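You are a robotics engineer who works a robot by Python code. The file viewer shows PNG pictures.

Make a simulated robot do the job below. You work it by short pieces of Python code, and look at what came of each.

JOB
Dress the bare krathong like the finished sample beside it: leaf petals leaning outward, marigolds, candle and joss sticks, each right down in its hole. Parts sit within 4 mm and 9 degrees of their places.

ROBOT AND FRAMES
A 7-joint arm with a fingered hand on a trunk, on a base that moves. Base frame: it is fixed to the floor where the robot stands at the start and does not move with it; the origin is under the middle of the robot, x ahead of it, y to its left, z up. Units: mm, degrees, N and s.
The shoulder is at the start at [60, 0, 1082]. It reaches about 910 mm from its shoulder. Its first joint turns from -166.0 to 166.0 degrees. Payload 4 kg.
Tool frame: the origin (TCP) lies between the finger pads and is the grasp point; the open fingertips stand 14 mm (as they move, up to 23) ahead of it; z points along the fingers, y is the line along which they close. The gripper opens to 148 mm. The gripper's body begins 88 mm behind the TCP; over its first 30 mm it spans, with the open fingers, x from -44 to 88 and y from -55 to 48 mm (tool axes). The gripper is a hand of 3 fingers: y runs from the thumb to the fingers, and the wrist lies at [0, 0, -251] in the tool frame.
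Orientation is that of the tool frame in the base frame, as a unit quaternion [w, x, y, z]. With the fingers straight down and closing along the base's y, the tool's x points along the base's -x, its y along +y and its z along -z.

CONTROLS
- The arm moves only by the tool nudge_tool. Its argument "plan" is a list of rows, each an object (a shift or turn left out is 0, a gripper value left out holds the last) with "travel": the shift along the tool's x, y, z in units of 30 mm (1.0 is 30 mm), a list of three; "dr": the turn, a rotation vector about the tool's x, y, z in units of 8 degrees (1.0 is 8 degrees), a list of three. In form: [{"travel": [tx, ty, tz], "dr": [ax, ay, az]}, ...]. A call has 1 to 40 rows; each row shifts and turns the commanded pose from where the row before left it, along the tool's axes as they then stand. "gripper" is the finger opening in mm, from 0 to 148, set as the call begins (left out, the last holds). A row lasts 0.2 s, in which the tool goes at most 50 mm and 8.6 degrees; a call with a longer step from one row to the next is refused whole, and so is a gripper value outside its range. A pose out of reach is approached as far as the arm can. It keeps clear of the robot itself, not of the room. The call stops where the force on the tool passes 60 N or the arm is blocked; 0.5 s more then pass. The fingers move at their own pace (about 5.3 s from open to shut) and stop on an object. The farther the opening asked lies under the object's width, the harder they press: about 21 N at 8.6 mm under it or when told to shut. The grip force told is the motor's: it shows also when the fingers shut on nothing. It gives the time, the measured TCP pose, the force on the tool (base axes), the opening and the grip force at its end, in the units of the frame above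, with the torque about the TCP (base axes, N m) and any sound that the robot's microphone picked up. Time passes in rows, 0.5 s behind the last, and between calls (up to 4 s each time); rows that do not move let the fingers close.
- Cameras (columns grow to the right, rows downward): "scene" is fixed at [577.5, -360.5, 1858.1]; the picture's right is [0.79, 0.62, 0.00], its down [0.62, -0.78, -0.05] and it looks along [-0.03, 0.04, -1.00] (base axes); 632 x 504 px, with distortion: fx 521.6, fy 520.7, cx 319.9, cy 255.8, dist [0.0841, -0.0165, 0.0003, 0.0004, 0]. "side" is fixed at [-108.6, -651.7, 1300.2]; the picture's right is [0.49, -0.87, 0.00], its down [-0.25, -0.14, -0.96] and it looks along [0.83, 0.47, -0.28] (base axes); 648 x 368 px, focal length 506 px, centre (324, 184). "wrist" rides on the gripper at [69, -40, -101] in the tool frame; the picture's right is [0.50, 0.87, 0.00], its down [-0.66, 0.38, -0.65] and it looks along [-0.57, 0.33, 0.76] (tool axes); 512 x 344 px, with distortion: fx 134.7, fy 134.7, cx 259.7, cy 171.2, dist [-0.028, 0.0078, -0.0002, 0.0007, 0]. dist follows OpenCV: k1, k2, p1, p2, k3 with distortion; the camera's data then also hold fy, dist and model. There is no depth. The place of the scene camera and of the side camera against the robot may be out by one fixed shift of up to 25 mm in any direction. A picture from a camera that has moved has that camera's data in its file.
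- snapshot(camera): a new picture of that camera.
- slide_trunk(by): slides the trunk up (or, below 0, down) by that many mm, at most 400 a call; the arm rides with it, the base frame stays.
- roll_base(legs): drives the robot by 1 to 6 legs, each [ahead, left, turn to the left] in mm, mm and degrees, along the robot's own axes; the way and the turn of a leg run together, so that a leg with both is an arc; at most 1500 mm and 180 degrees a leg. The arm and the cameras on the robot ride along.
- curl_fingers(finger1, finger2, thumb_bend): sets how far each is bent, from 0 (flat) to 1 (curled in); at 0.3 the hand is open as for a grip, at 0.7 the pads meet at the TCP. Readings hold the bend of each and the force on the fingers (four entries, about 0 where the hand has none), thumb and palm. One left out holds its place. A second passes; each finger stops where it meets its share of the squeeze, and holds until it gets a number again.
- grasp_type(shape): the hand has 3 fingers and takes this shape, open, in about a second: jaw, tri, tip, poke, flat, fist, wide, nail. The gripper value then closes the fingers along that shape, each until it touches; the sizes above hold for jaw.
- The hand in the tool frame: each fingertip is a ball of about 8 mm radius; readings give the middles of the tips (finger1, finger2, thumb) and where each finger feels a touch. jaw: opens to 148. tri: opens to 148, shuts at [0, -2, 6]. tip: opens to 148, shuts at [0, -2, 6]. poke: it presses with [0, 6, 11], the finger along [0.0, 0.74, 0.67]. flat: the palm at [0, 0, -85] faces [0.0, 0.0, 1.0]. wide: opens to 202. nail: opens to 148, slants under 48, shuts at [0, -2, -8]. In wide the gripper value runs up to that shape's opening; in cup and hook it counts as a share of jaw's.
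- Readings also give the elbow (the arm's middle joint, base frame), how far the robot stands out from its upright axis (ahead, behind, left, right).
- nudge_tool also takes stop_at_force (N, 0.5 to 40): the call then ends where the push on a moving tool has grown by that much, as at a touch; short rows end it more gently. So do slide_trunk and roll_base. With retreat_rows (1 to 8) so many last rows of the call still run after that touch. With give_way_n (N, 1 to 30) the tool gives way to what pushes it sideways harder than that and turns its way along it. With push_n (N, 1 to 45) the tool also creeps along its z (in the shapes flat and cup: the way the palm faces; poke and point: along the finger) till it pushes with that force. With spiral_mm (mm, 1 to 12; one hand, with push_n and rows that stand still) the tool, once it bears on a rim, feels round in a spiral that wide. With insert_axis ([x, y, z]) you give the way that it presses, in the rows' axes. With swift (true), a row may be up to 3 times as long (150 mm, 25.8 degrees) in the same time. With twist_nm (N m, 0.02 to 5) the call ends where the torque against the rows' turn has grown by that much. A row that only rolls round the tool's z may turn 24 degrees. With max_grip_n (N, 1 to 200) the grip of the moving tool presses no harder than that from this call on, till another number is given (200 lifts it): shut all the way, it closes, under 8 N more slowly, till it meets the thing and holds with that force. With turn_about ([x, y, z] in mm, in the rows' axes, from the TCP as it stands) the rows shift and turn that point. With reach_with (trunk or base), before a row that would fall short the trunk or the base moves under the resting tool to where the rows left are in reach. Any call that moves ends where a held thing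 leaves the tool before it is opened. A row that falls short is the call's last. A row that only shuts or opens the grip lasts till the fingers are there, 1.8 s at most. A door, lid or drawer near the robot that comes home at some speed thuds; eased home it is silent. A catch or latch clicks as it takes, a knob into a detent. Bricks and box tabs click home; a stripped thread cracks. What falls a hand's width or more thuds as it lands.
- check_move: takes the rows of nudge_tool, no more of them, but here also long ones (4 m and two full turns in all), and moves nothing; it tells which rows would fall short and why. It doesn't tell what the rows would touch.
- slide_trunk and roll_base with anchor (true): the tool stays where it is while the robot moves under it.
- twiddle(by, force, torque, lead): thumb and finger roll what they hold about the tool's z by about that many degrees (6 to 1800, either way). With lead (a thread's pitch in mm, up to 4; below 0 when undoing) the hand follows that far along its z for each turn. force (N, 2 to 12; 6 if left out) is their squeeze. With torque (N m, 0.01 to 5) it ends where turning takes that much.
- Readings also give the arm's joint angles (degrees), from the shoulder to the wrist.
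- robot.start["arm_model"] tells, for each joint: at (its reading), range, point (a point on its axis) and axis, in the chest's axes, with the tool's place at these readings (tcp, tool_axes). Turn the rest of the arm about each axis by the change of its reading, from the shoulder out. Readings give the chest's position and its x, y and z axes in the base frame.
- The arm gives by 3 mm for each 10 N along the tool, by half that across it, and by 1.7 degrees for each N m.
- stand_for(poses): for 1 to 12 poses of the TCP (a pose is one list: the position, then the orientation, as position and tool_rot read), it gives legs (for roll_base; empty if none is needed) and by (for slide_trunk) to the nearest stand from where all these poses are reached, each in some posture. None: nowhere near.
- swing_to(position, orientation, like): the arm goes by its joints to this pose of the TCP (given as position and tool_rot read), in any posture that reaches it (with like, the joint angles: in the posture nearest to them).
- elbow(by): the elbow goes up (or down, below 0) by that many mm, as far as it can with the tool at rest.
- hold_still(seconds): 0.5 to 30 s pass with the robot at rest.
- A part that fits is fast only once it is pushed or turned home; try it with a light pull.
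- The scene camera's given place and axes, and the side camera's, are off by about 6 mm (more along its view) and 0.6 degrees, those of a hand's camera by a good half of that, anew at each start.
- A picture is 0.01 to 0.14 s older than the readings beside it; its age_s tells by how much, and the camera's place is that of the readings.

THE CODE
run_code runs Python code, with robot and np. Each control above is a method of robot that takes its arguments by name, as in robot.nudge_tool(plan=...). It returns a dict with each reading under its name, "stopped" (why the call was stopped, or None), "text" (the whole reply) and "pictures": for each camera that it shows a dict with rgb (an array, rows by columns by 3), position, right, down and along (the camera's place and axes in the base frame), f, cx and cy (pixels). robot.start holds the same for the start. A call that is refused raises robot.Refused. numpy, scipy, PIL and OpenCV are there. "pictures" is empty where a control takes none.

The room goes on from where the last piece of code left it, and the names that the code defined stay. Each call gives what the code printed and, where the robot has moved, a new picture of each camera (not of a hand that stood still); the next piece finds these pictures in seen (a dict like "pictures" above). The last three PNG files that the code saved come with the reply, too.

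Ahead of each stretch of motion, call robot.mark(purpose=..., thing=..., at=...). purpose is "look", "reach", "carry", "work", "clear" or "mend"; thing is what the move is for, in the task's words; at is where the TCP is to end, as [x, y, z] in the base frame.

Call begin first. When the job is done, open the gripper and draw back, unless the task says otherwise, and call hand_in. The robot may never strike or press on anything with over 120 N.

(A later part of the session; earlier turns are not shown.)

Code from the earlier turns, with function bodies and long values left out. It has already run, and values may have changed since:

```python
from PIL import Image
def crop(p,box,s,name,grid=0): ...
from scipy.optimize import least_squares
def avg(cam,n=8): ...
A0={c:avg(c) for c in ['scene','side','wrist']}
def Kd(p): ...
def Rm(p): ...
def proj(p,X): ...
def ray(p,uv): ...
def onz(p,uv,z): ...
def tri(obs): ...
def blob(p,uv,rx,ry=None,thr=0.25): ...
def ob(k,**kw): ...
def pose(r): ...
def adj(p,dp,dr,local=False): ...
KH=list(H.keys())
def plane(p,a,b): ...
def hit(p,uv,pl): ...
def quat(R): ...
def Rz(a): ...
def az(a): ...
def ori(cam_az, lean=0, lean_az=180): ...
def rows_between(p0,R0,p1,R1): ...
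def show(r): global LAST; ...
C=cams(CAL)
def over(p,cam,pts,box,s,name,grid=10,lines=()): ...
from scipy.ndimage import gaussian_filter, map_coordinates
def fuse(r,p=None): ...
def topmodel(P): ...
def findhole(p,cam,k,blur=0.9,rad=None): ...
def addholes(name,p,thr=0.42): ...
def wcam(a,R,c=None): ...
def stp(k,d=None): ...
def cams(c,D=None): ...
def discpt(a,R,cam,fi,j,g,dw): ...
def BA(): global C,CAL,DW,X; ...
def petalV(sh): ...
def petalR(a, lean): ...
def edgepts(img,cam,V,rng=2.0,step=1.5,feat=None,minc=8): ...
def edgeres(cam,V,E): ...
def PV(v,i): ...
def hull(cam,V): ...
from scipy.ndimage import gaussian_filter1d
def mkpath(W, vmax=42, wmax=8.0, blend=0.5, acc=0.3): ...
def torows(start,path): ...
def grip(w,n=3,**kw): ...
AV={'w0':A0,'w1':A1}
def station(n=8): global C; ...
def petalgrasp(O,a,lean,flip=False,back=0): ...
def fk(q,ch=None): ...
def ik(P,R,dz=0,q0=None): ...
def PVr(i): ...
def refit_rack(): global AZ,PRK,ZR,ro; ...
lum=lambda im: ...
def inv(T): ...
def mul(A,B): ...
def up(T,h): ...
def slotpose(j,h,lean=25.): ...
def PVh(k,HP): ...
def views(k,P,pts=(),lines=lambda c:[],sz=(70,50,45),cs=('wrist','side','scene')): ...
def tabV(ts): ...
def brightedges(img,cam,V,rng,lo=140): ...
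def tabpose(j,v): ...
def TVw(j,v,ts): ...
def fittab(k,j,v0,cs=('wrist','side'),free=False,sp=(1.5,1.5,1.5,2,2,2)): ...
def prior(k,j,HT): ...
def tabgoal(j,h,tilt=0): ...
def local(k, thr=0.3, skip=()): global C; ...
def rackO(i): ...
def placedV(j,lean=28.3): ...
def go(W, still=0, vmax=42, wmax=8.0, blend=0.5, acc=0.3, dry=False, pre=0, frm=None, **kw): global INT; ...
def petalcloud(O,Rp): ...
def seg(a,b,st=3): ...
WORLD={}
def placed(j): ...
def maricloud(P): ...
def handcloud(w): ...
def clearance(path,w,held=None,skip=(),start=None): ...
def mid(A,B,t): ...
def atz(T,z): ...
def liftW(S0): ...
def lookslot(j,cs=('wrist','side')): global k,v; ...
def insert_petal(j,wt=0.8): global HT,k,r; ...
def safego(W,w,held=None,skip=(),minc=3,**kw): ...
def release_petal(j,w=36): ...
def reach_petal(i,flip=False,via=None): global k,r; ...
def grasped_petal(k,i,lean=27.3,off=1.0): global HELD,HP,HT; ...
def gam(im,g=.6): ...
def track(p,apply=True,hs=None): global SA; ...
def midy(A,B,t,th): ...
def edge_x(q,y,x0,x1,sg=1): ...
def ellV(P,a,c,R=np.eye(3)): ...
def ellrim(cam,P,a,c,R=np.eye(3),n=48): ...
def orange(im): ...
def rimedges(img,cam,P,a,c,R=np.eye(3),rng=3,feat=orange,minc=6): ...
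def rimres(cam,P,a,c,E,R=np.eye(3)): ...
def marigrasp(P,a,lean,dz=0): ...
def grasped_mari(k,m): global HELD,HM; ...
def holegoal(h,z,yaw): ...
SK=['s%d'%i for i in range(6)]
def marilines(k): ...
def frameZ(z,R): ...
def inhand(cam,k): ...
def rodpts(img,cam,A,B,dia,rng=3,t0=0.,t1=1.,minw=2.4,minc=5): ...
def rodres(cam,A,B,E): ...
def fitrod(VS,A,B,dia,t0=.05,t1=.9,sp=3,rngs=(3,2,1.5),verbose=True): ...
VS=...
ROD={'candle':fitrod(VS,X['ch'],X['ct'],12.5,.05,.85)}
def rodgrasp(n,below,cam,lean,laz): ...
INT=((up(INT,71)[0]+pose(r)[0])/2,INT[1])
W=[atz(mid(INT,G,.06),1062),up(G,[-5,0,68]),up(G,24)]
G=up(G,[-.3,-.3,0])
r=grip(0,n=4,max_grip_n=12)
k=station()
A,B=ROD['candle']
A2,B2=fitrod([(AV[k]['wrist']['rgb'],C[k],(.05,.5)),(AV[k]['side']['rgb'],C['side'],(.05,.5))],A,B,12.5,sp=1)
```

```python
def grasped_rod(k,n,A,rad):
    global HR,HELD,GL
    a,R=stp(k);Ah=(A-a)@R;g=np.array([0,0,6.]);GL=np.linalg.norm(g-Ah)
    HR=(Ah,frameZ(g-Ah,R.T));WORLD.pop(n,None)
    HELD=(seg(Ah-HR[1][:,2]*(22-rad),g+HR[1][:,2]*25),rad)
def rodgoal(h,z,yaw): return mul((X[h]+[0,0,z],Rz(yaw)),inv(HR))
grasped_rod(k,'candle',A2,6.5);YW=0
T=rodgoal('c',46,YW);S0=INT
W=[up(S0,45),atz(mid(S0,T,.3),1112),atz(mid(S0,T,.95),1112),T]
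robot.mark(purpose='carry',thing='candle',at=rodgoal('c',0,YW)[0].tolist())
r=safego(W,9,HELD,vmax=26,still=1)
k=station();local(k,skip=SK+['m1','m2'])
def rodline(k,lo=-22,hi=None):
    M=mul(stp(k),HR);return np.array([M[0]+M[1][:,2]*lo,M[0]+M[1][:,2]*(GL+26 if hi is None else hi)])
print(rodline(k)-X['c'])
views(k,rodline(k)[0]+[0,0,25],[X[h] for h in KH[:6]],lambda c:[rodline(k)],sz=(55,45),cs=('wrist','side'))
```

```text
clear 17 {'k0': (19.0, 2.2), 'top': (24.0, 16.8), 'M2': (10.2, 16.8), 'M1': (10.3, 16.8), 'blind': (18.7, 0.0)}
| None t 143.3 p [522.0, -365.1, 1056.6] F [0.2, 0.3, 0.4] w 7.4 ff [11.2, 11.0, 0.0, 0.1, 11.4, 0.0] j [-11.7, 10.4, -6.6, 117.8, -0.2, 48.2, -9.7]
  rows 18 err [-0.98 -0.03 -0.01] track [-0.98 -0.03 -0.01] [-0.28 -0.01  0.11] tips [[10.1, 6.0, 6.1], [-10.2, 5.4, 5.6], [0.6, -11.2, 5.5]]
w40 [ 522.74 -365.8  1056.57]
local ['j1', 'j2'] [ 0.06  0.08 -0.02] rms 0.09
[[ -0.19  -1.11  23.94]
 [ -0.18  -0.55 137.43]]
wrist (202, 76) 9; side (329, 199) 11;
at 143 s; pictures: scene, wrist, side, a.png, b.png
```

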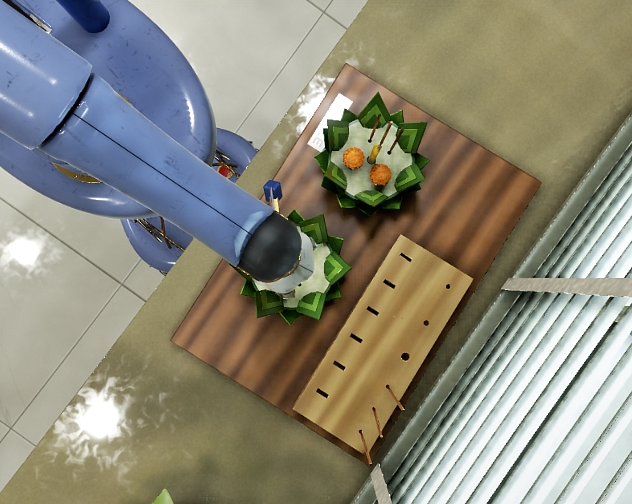

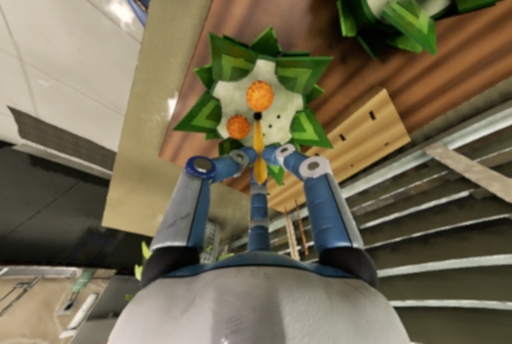

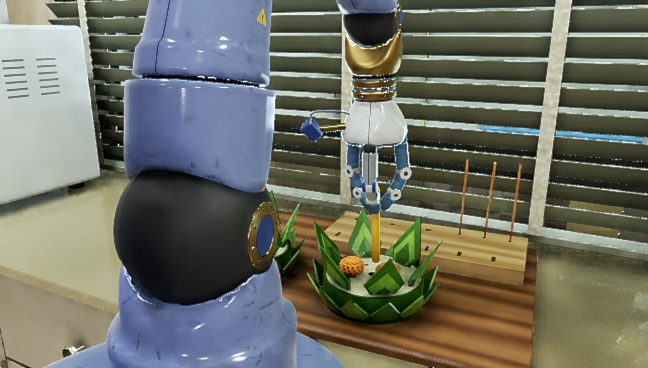

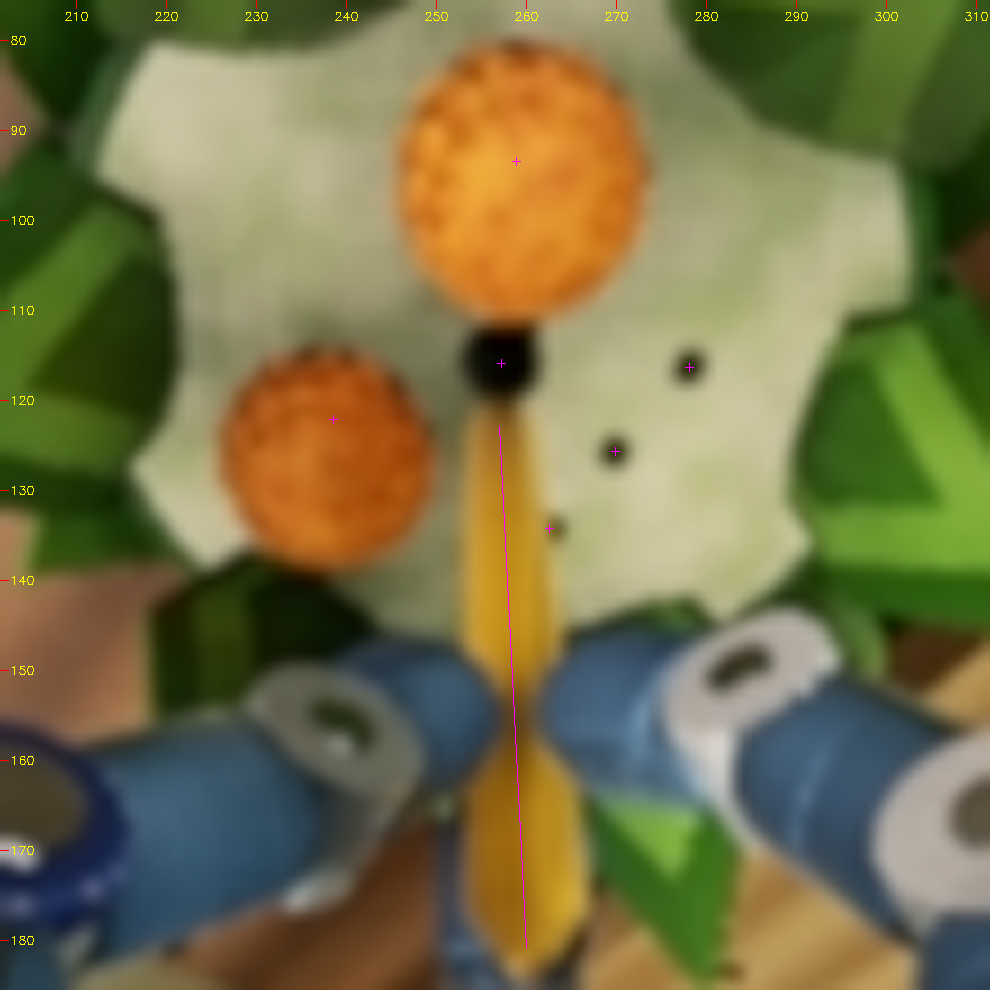

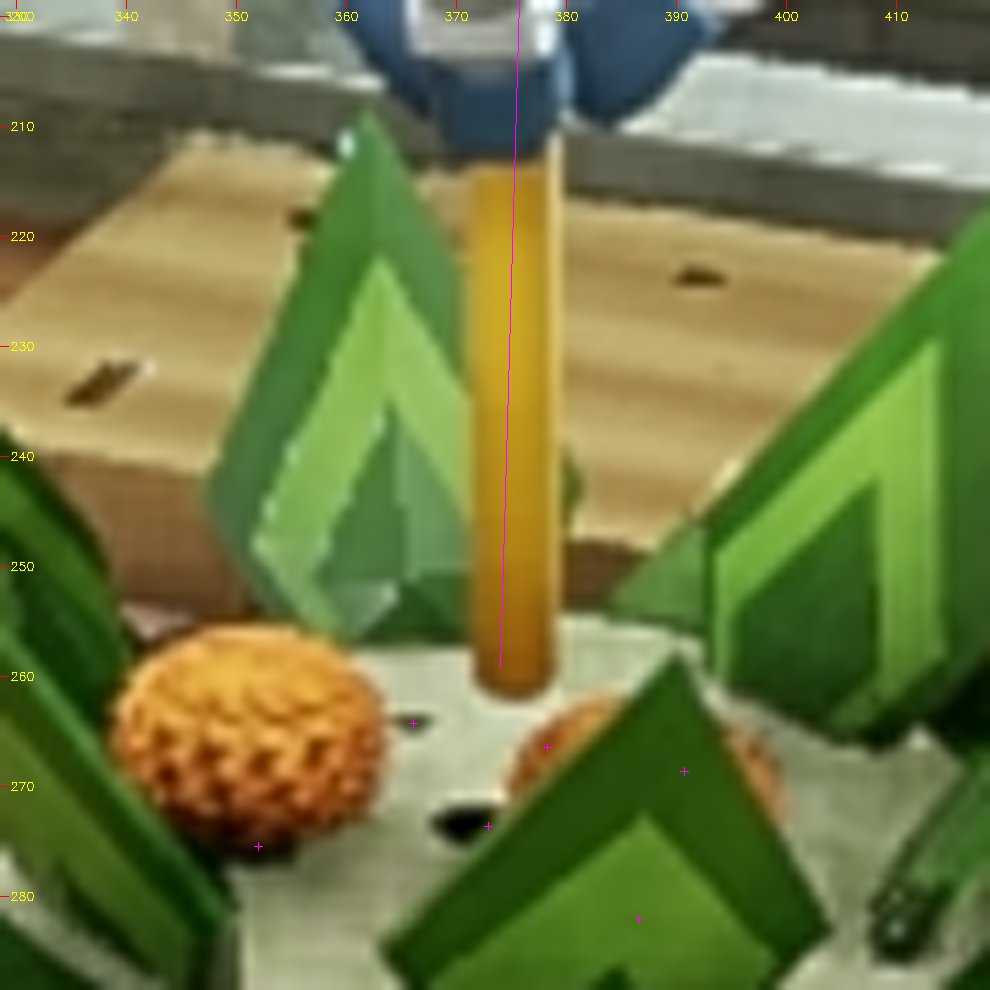

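```python
def refit_rod(k,dia,tw=(.06,.6),ts=(.03,.6),sp=3,rngs=(3,2,1.5),h='c',apply=True):
    global HR
    L=rodline(k,-22,GL)
    A,B=fitrod([(AV[k]['wrist']['rgb'],C[k],tw),(AV[k]['side']['rgb'],C['side'],ts)],L[0],L[1],dia,sp=np.array([sp,sp,.6,.6]),rngs=rngs)
    a,R=stp(k);u=(B-A)/np.linalg.norm(B-A);print('foot',A-X[h],'grip',B-X[h],'tilt',np.degrees(u[:2]))
    if apply: HR=((A+u*22-a)@R,frameZ(u@R,HR[1]))
refit_rod(k,12,(.08,.75),(.02,.8))
r=safego([rodgoal('c',28,YW)],9,HELD,skip=('top',),frm=stp(k),vmax=8,acc=.4)
k=station();local(k,skip=SK+['m1','m2','c']);print(rodline(k)-X['c']);refit_rod(k,12,(.1,.75),(.15,.8),sp=1,apply=False)
views(k,rodline(k)[0]+[0,0,10],[X[h] for h in KH[:6]],lambda c:[rodline(k)],sz=(30,30),cs=('wrist','side'))
```

```text
rod [ 1.66 -1.55  0.19  0.36] [(12, 0.0, 0.16), (21, 0.07, 0.5)]
foot [ 1.47 -2.66 23.94] grip [  0.    -0.32 111.43] tilt [-0.96  1.53]
clear 4 {'M2': (6.5, 2.2), 'M1': (4.4, 3.8)}
| None t 144.3 p [522.4, -365.2, 1037.6] F [-0.1, -0.4, -0.7] w 7.4 ff [11.4, 11.1, 0.0, 0.1, 11.4, 0.1] j [-10.2, 12.4, -6.4, 118.8, 2.5, 45.9, -12.7]
  rows 4 err [-0.49  0.36 -1.06] track [-0.53 -0.36 -1.12] [ 0.01 -0.16  0.05] tips [[10.1, 6.0, 6.1], [-10.2, 5.4, 5.6], [0.6, -11.2, 5.5]]
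w41 [ 522.93 -366.75 1038.04]
local ['j1', 'j2'] [ 0.03 -0.29  0.05] rms 0.07
[[  0.38  -1.18   5.44]
 [  0.    -1.54 118.93]]
rod [-0.7   0.23 -0.37  0.96] [(11, -0.01, 0.12), (17, -0.09, 0.39)]
foot [-0.32 -0.95  5.44] grip [-0.28 -0.5  92.93] tilt [0.02 0.29]
wrist (227, 97) 16; side (344, 234) 16;
at 144 s; pictures: scene, wrist, side, a.png, b.png
```

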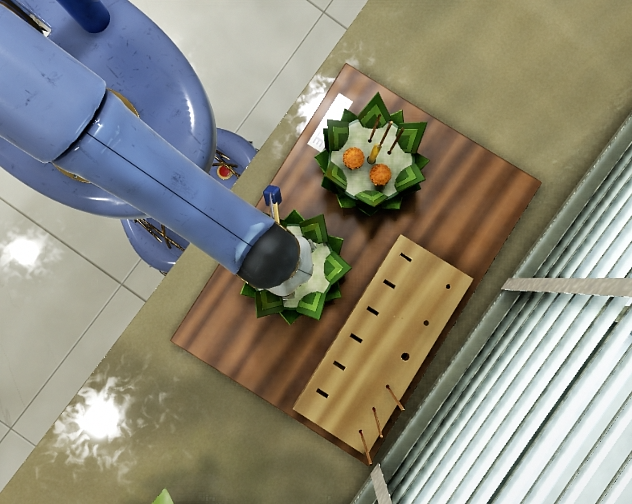

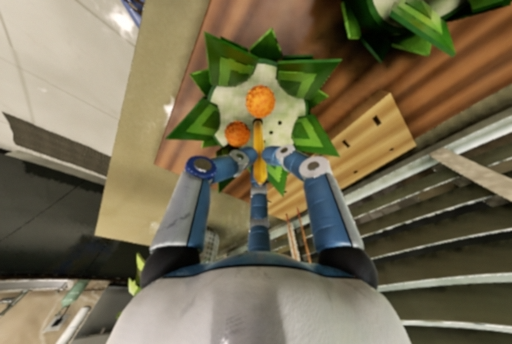

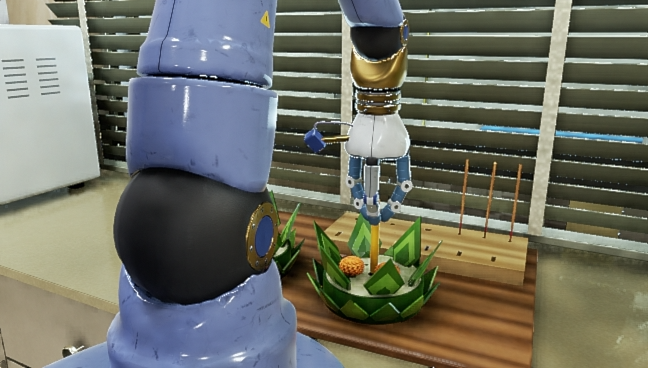

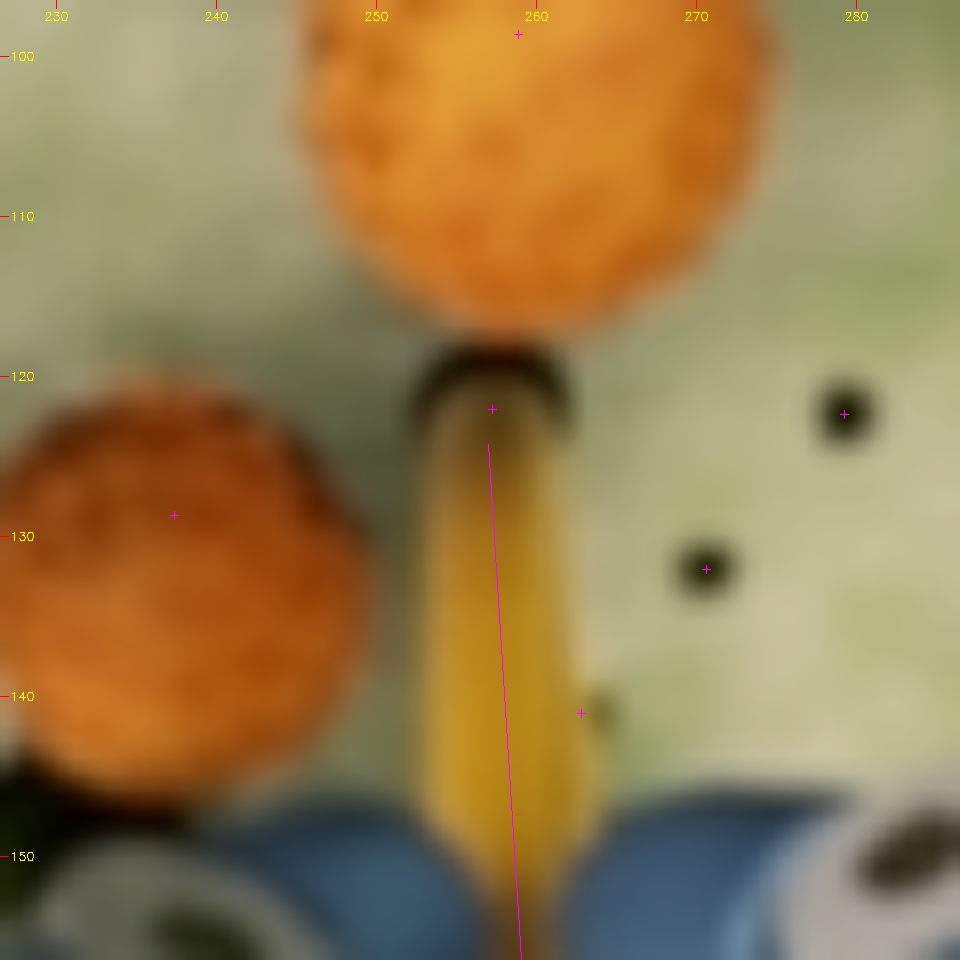

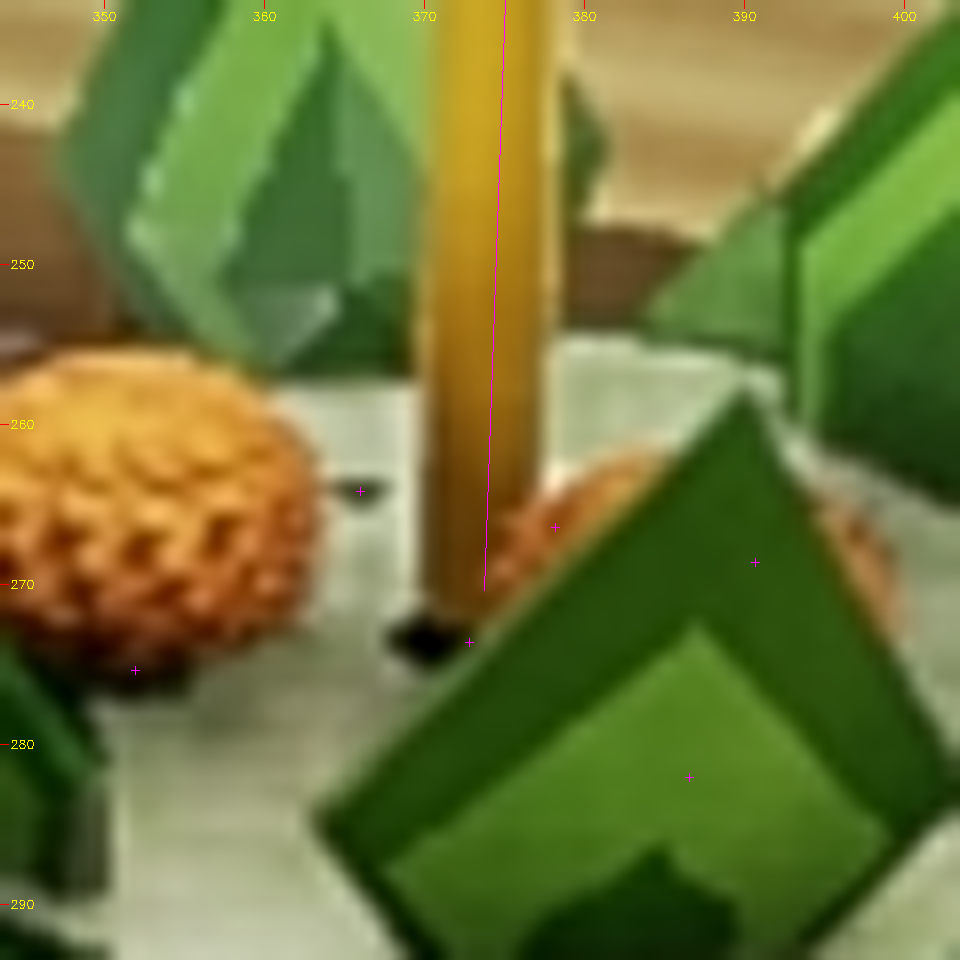

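```python
S0=stp(k)
r=go([up(S0,[.1,.9,-2]),up(S0,[.1,.9,-31])],frm=S0,vmax=4.5,stop_at_force=4,acc=.5,blend=.25)
k=station();local(k,skip=SK+['m1','m2','c']);print(rodline(k)-X['c'])
views(k,rodline(k)[0]+[0,0,50],[X[h] for h in KH[:6]],lambda c:[rodline(k)],sz=(45,45),cs=('wrist','side'))
```

```text
| stopped in row 8: the force on the tool changed by as much as was asked; the commanded pose now lies on the row's line, as far along as the tool got t 146.6 p [522.5, -364.3, 1009.8] F [-0.6, -0.8, 1.5] w 7.6 ff [12.4, 11.9, 0.0, 0.1, 11.7, 0.0] j [-10.0, 15.6, -6.0, 120.5, 3.1, 40.9, -13.0]
  rows 8 err [-0.56  1.84  2.71] track [-0.36 -0.33  0.  ] [-0.06 -0.23  0.04] tips [[10.1, 6.0, 6.1], [-9.5, 5.9, 6.2], [0.6, -11.2, 5.5]]
w42 [ 523.45 -365.34 1009.48]
local ['j1'] [-0.03 -0.17  0.02] rms 0.04
[[  0.96   0.36 -23.16]
 [  0.44  -0.01  90.34]]
wrist (213, 97) 11; side (328, 212) 11;
at 147 s; pictures: scene, wrist, side, a.png, b.png
```

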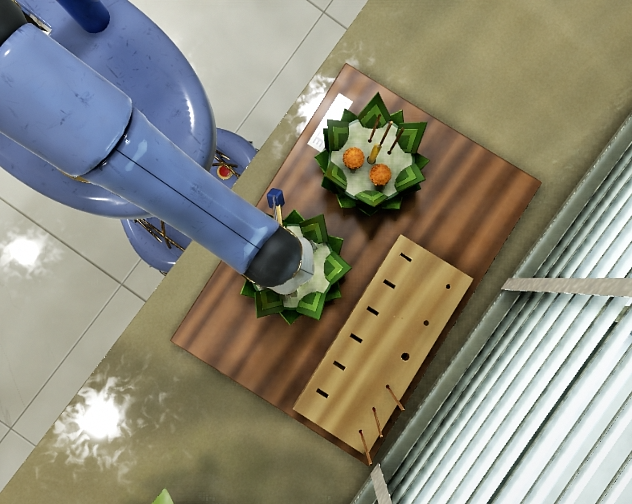

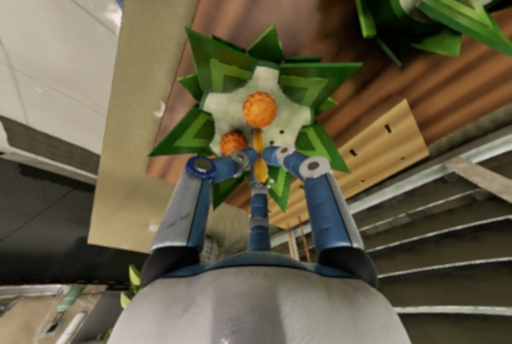

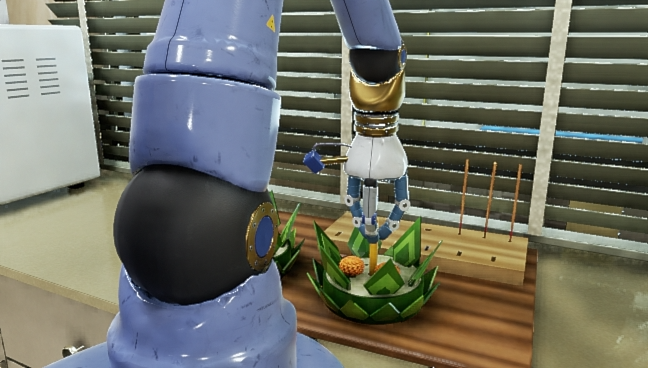

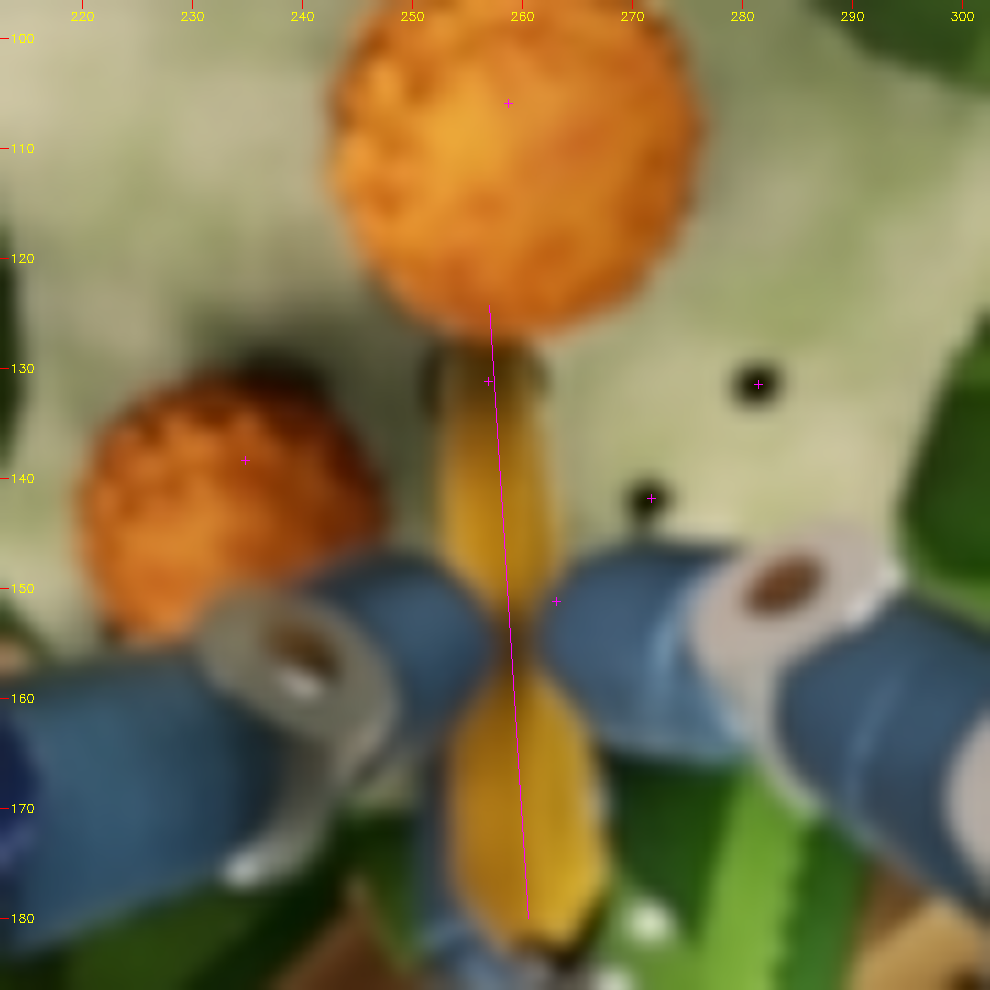

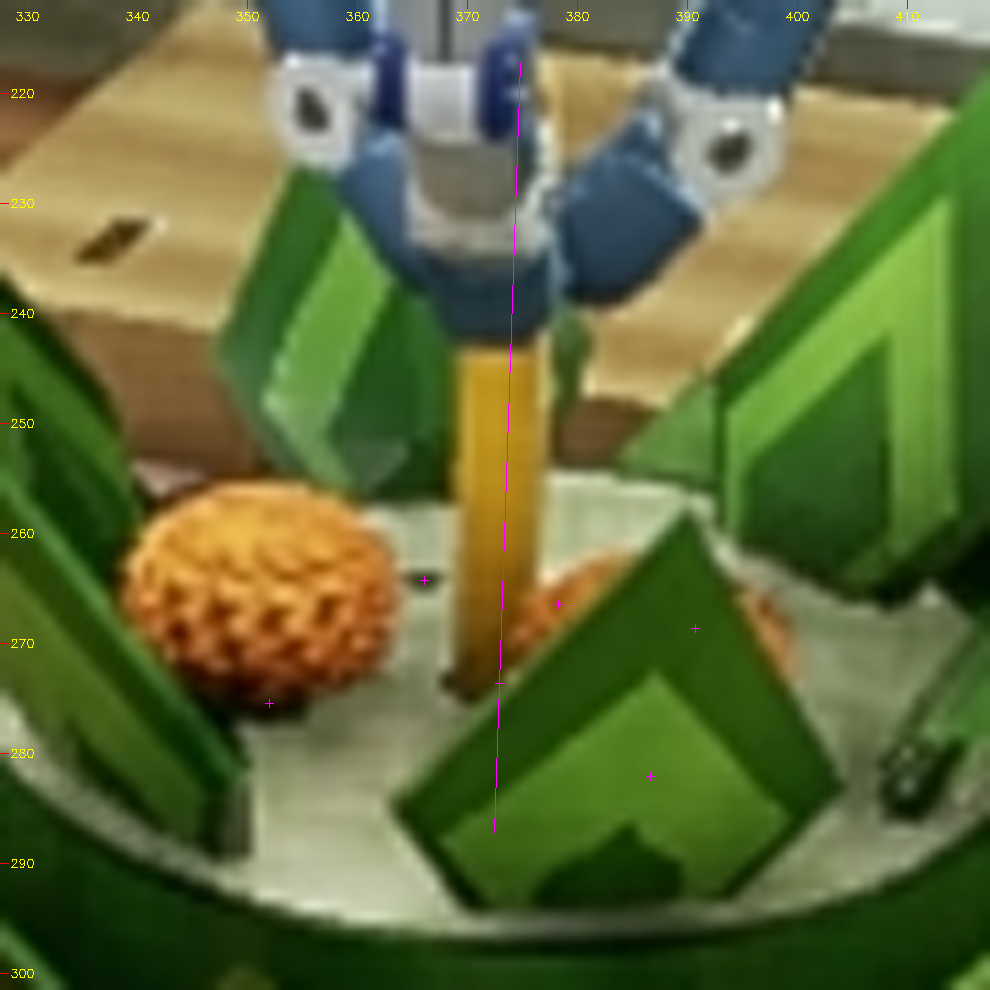

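```python
WORLD['Candle']=(seg(X['c'],X['c']+[0,0,95]),6.5)
T=up(INT,50)
robot.mark(purpose='clear',thing='candle',at=T[0].tolist())
r=safego([T],28,skip=('Candle',),gripper=28,pre=2,vmax=20,acc=.4)
G=rodgrasp('k0',25,130,6,178)
robot.mark(purpose='reach',thing='joss stick',at=G[0].tolist())
W=[atz(mid(INT,G,.8),1104),up(G,[-5,0,52]),up(G,18)]
r=safego(W,28,minc=3,vmax=30,blend=.35)
k=station();print(stp(k)[0]-up(G,18)[0])
views(k,ROD['k0'][1]-[0,0,30],[],lambda c:[np.array(ROD['k%d'%i]) for i in range(3)],sz=(55,50),cs=('wrist','side'))
```

```text
clear 5 {}
| None t 149.3 p [521.9, -364.5, 1060.8] F [0.8, 0.5, -0.2] w 29.0 ff [0.0, 0.1, 0.0, 0.1, 0.1, 0.1] j [-10.3, 10.2, -6.2, 117.1, 2.0, 49.6, -12.0]
  rows 7 err [-0.91 -0.48  1.  ] track [-0.91 -0.48  1.  ] [-0.05 -0.2   0.03] tips [[19.3, 11.3, 6.5], [-19.0, 11.4, 4.6], [0.1, -21.9, 5.7]]
clear 13 {'k0': (9.5, 12.0), 'k1': (19.1, 12.8), 'Candle': (9.8, 1.2), 'blind': (12.0, 12.8)}
| None t 152.4 p [789.0, -427.8, 1067.9] F [-0.5, -0.2, 0.5] w 28.9 ff [0.1, 0.1, 0.0, 0.0, 0.0, 0.1] j [0.5, 57.7, -6.7, 36.4, 5.9, 80.3, -14.7]
  rows 13 err [ 0.86 -1.16  0.65] track [ 0.86 -1.16  0.65] [-0.03  0.2   0.31] tips [[19.3, 11.3, 6.5], [-19.0, 11.4, 4.6], [0.1, -21.9, 5.7]]
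w43 [ 789.   -428.63 1066.96]
[ 0.86 -1.99 -0.29]
wrist (203, 92) 9; side (416, 125) 10;
at 152 s; pictures: scene, wrist, side, a.png, b.png
```

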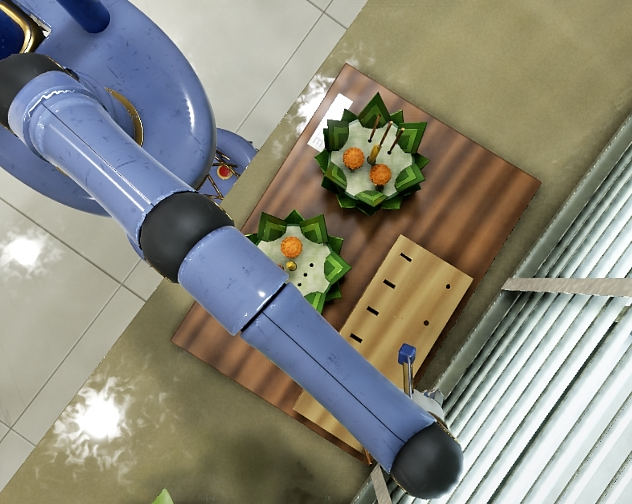

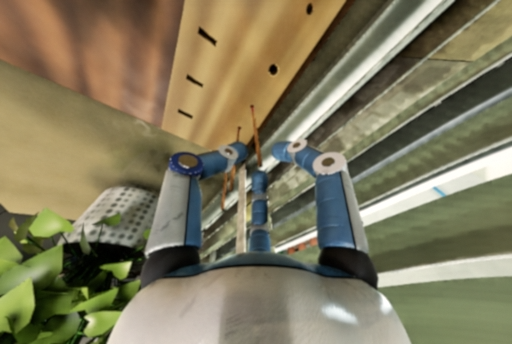

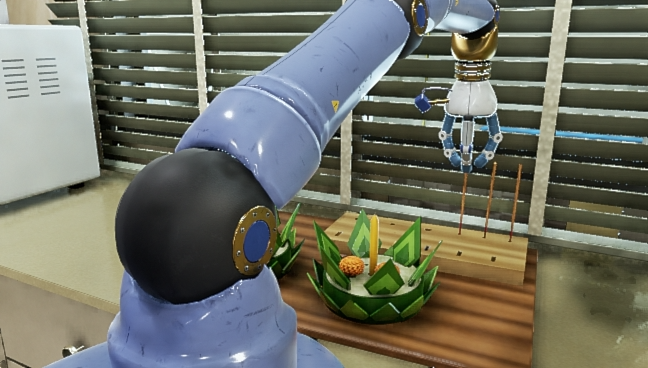

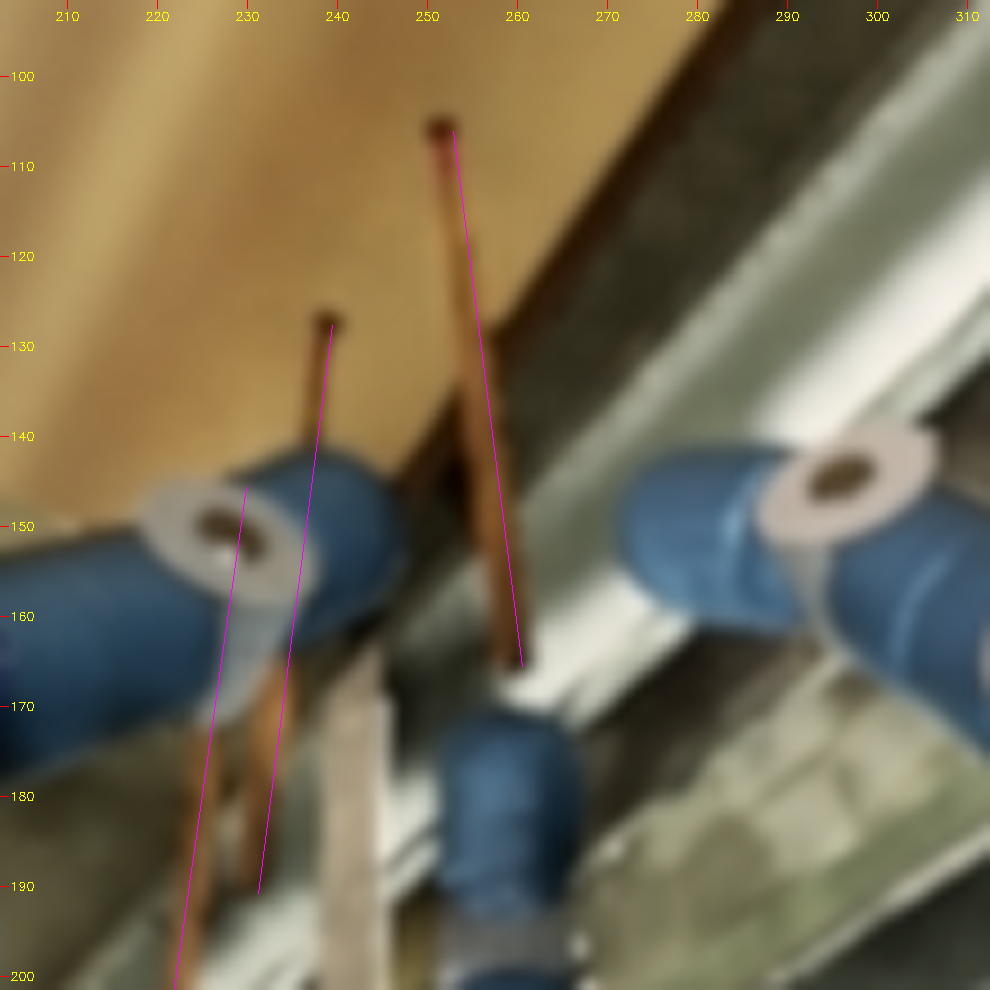

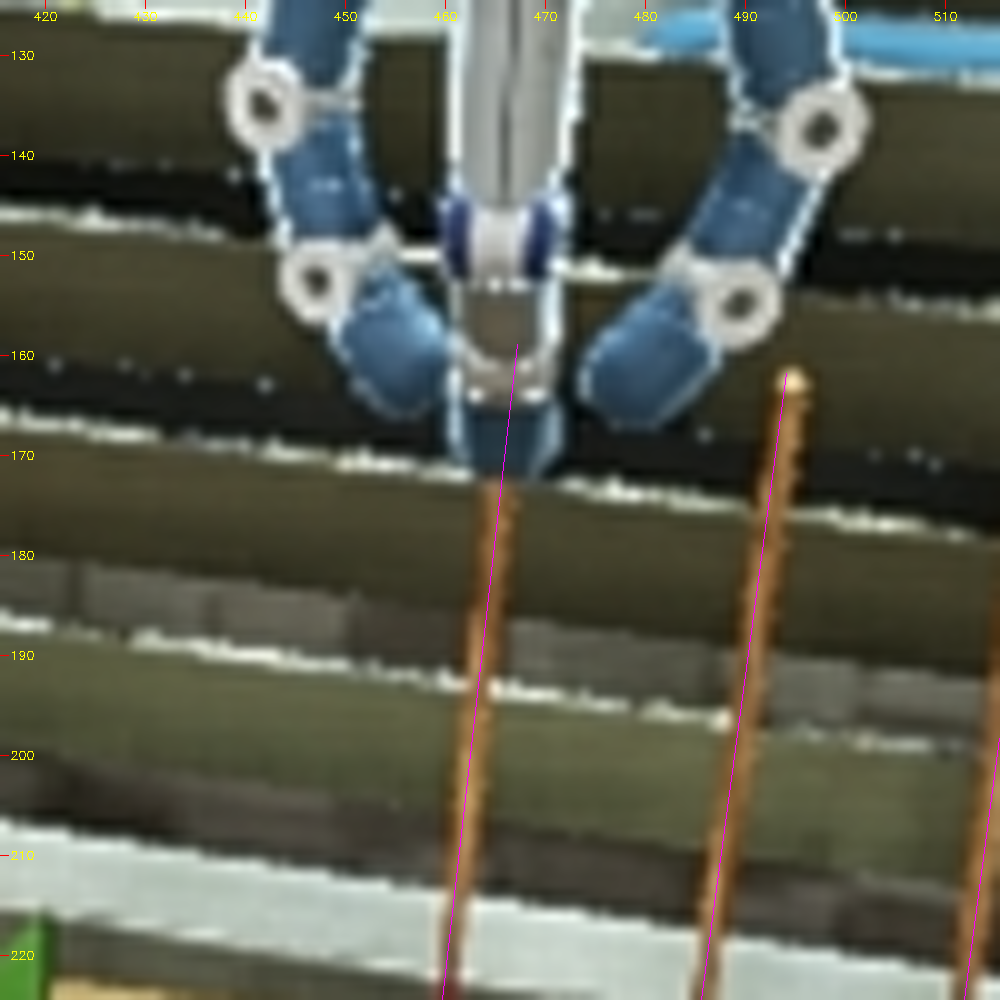

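```python
for i in range(3):
    A,B=ROD['k%d'%i];ROD['k%d'%i]=(A*.35+X['kh%d'%i]*.65,B*.6+X['kt%d'%i]*.4)
def pinch_stick(n,cam,lean,laz,F=12):
    global k,r,G
    ROD[n]=fitrod([(AV[k]['wrist']['rgb'],C[k],(.1,.97)),(A0['side']['rgb'],C['side'],(.05,.95))],*ROD[n],4,sp=1,rngs=(2,1.5,1.2))
    G=rodgrasp(n,25,cam,lean,laz)
    r=go([G],frm=stp(k),vmax=10,acc=.5)
    r=grip(0,n=4,max_grip_n=F)
    k=station();print(stp(k)[0]-G[0],r.get('touch'),r['finger_force'])
    grasped_rod(k,n,ROD[n][0],2.5)
    views(k,ROD[n][1]-[0,0,60],[],lambda c:[rodline(k)],sz=(50,50),cs=('wrist','side'))
pinch_stick('k0',130,6,178)
```

```text
rod [ 0.02 -0.57  0.13 -0.26] [(25, 0.04, 0.29), (33, 0.0, 0.16)]
| None t 153.4 p [786.3, -425.3, 1046.8] F [-0.5, 0.0, -0.3] w 28.9 ff [0.0, 0.0, 0.0, 0.1, 0.1, 0.0] j [-0.1, 57.0, -6.7, 41.2, 5.9, 76.3, -14.2]
  rows 3 err [-0.85  1.53 -2.45] track [-0.19 -0.29 -2.84] [ 0.    0.39 -0.04] tips [[19.3, 11.3, 6.5], [-19.0, 11.4, 4.6], [0.1, -21.9, 5.7]]
| None t 155.8 p [785.3, -422.8, 1047.1] F [-3.3, -0.5, 0.1] w 0.0 ff [0.0, 0.1, 0.1, 0.0, 0.1, 0.0] j [-0.1, 56.9, -6.7, 41.3, 5.9, 76.3, -14.2]
  tips [[6.9, 2.8, 6.0], [-7.9, 1.4, 5.1], [0.8, -4.7, 5.0]]
w44 [ 786.5  -424.58 1047.96]
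[-0.65  2.25 -1.29] None 11.8
wrist (207, 95) 10; side (414, 141) 10;
at 156 s; pictures: scene, wrist, side, a.png, b.png
```

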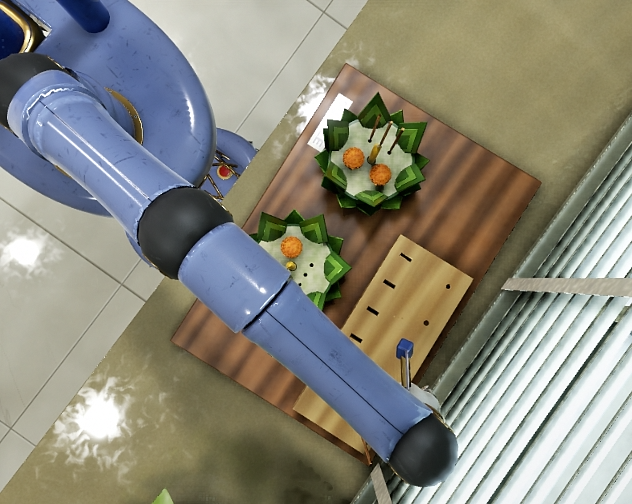

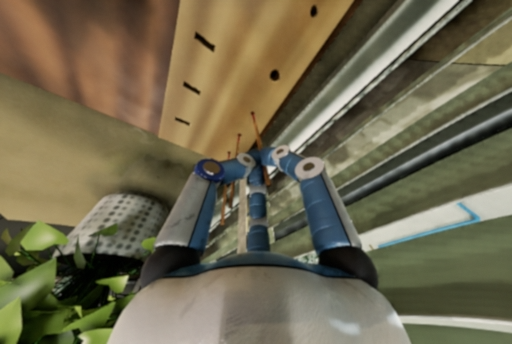

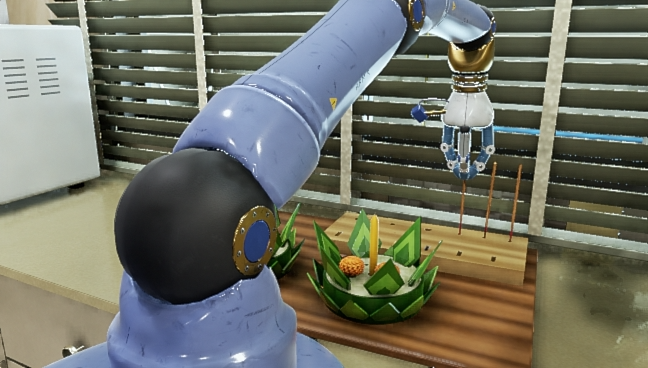

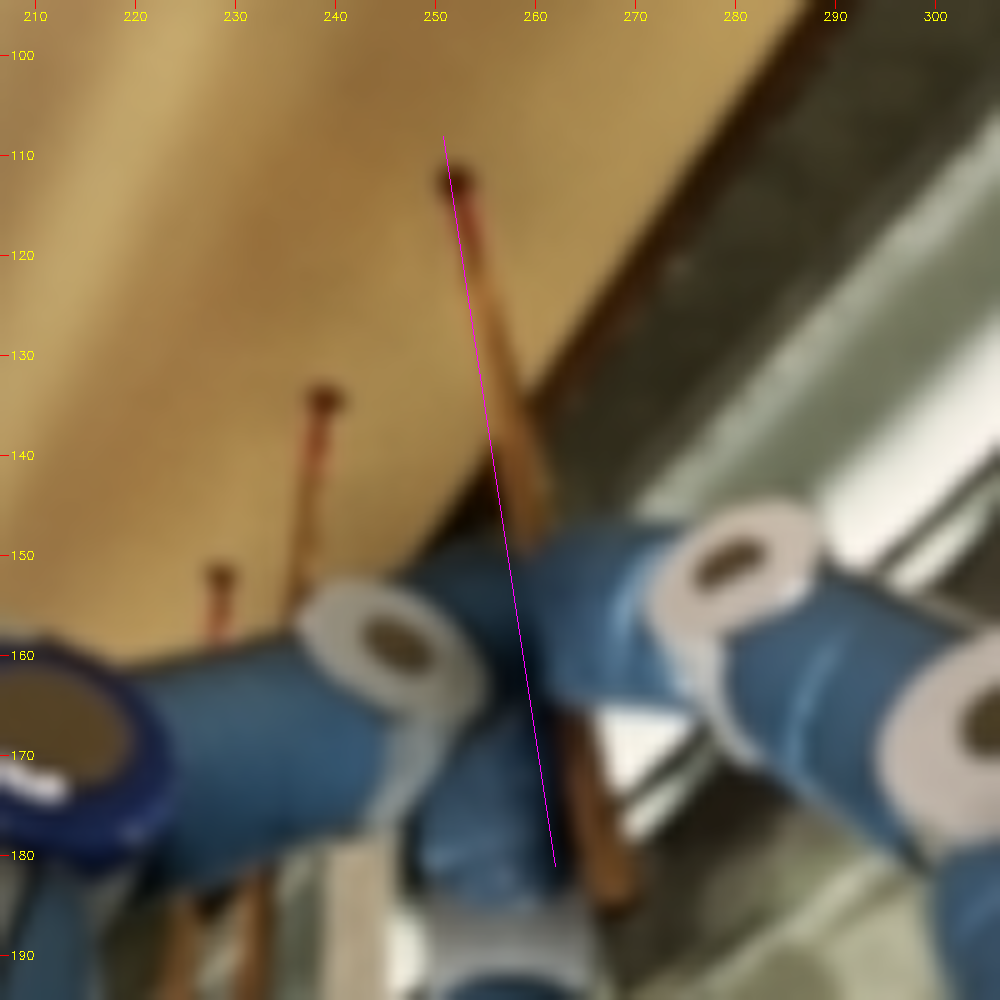

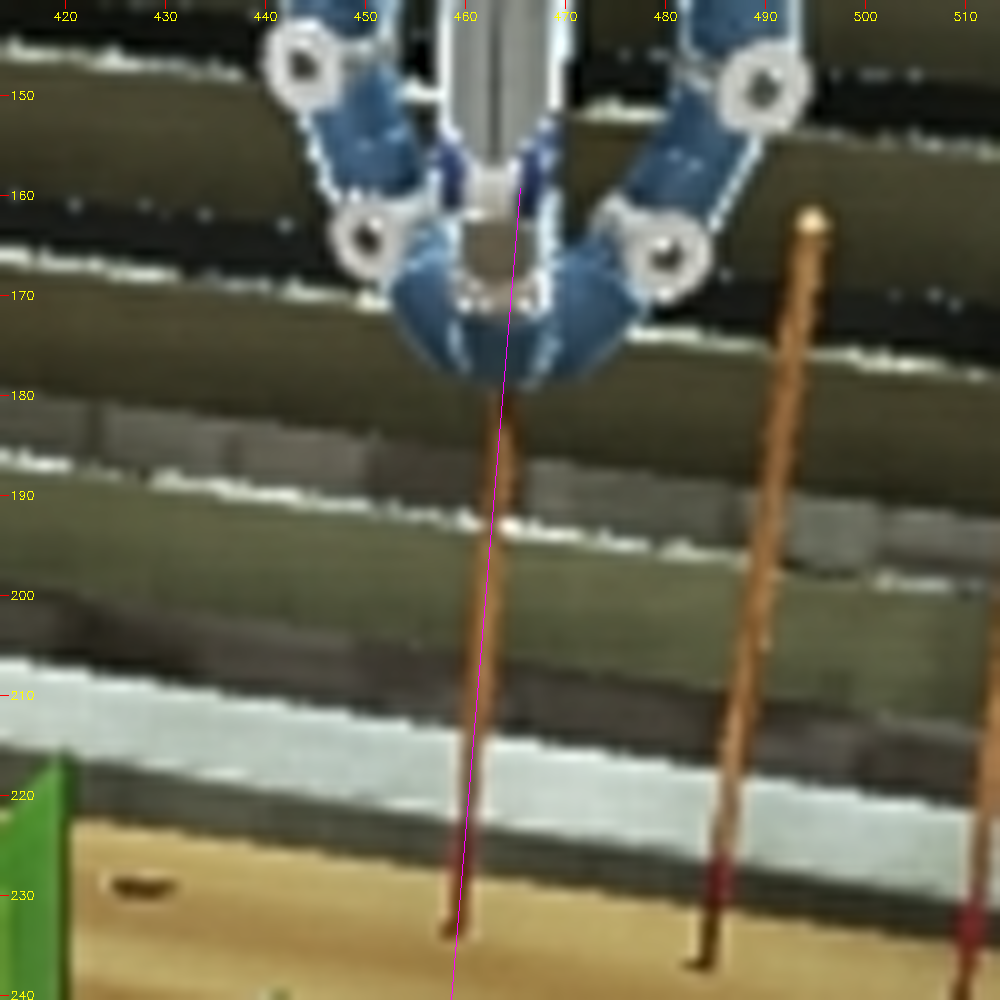

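```python
r=show(robot.hold_still(seconds=0.6));print(r['text'])
A,B=fitrod([(AV[k]['wrist']['rgb'],C[k],(.05,.62)),(AV[k]['wrist']['rgb'],C[k],(.88,.99)),(AV[k]['side']['rgb'],C['side'],(.05,.68))],ROD['k0'][0],ROD['k0'][1]+[3,2,0],4,sp=3)
a,R=stp(k);Ah,Bh=(A-a)@R,(B-a)@R;print(A,B,'grip point',Ah+(Bh-Ah)*(5.5-Ah[2])/(Bh[2]-Ah[2]),ROD['k0'])
Image.fromarray(crop(gam(AV[k]['wrist']['rgb']),(230,135,295,195),15,'a.png',5)).save('a.png')
for q in ('w40','w43','w44'): print(q,blob(AV[q]['scene'],(448,286.5),6,thr=.5),blob(AV[q]['scene'],(426,323),6,thr=.5),blob(AV[q]['side'],(493,258.3),6,thr=.5))
```

```text
| None t 156.4 p [785.4, -422.8, 1047.1] F [-1.0, 0.1, -0.2] w 0.0 ff [0.0, 0.0, 0.0, 0.0, 0.0, 0.0] j [-0.1, 56.9, -6.7, 41.3, 5.9, 76.3, -14.2]
t: 156.4
position: [785.4, -422.8, 1047.1]
tool_rot: [0.039, 0.644, 0.763, 0.032]
contact_force: [-1.0, 0.1, -0.2]
mean force: [-2.11, -0.21, 0.55]
torque: [-0.03, 0.02, 0.02]
grip_width: 0.0
finger_force: 2.1
shape: jaw
bend: [0.7, 0.7, 0.7]
finger forces: [0.0, 0.0, 0.0, 0.0, 0.0, 0.0]
fingertips: [[7.0, 3.7, 6.0], [-9.1, 2.9, 5.2], [0.9, -5.1, 4.0]]
joint angles: [-0.1, 56.9, -6.7, 41.3, 5.9, 76.3, -14.2]
elbow: [436.3, -401.0, 1306.9]
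trunk travel left (down, up): [-588.0, 2.0]
robot x, y, heading: [77.5, -402.0, 0.2]
stands out: [752.0, 321.0, 331.0, 321.0]
chest position: [75.5, -398.1, 1153.6]
chest axes: [[1.0, -0.0014, 0.0001], [0.0014, 1.0, 0.0], [-0.0001, 0.0, 1.0]]
rod [1.64 0.39 2.55 1.25] [(19, 0.08, 0.47), (3, -0.03, 0.15), (23, 0.05, 0.27)]
[ 784.93 -425.06  925.81] [ 794.22 -423.9  1068.76] grip point [-0.44  5.52  5.5 ] (array([ 783.29, -425.45,  925.81]), array([ 788.67, -427.15, 1068.76]))
w40 [447.61 285.99] [425.73 322.49] [492.78 258.8 ]
w43 [447.61 285.99] [425.76 322.49] [492.77 258.8 ]
w44 [447.61 285.99] [425.76 322.49] [492.77 258.8 ]
at 156 s; pictures: scene, wrist, side, a.png
```

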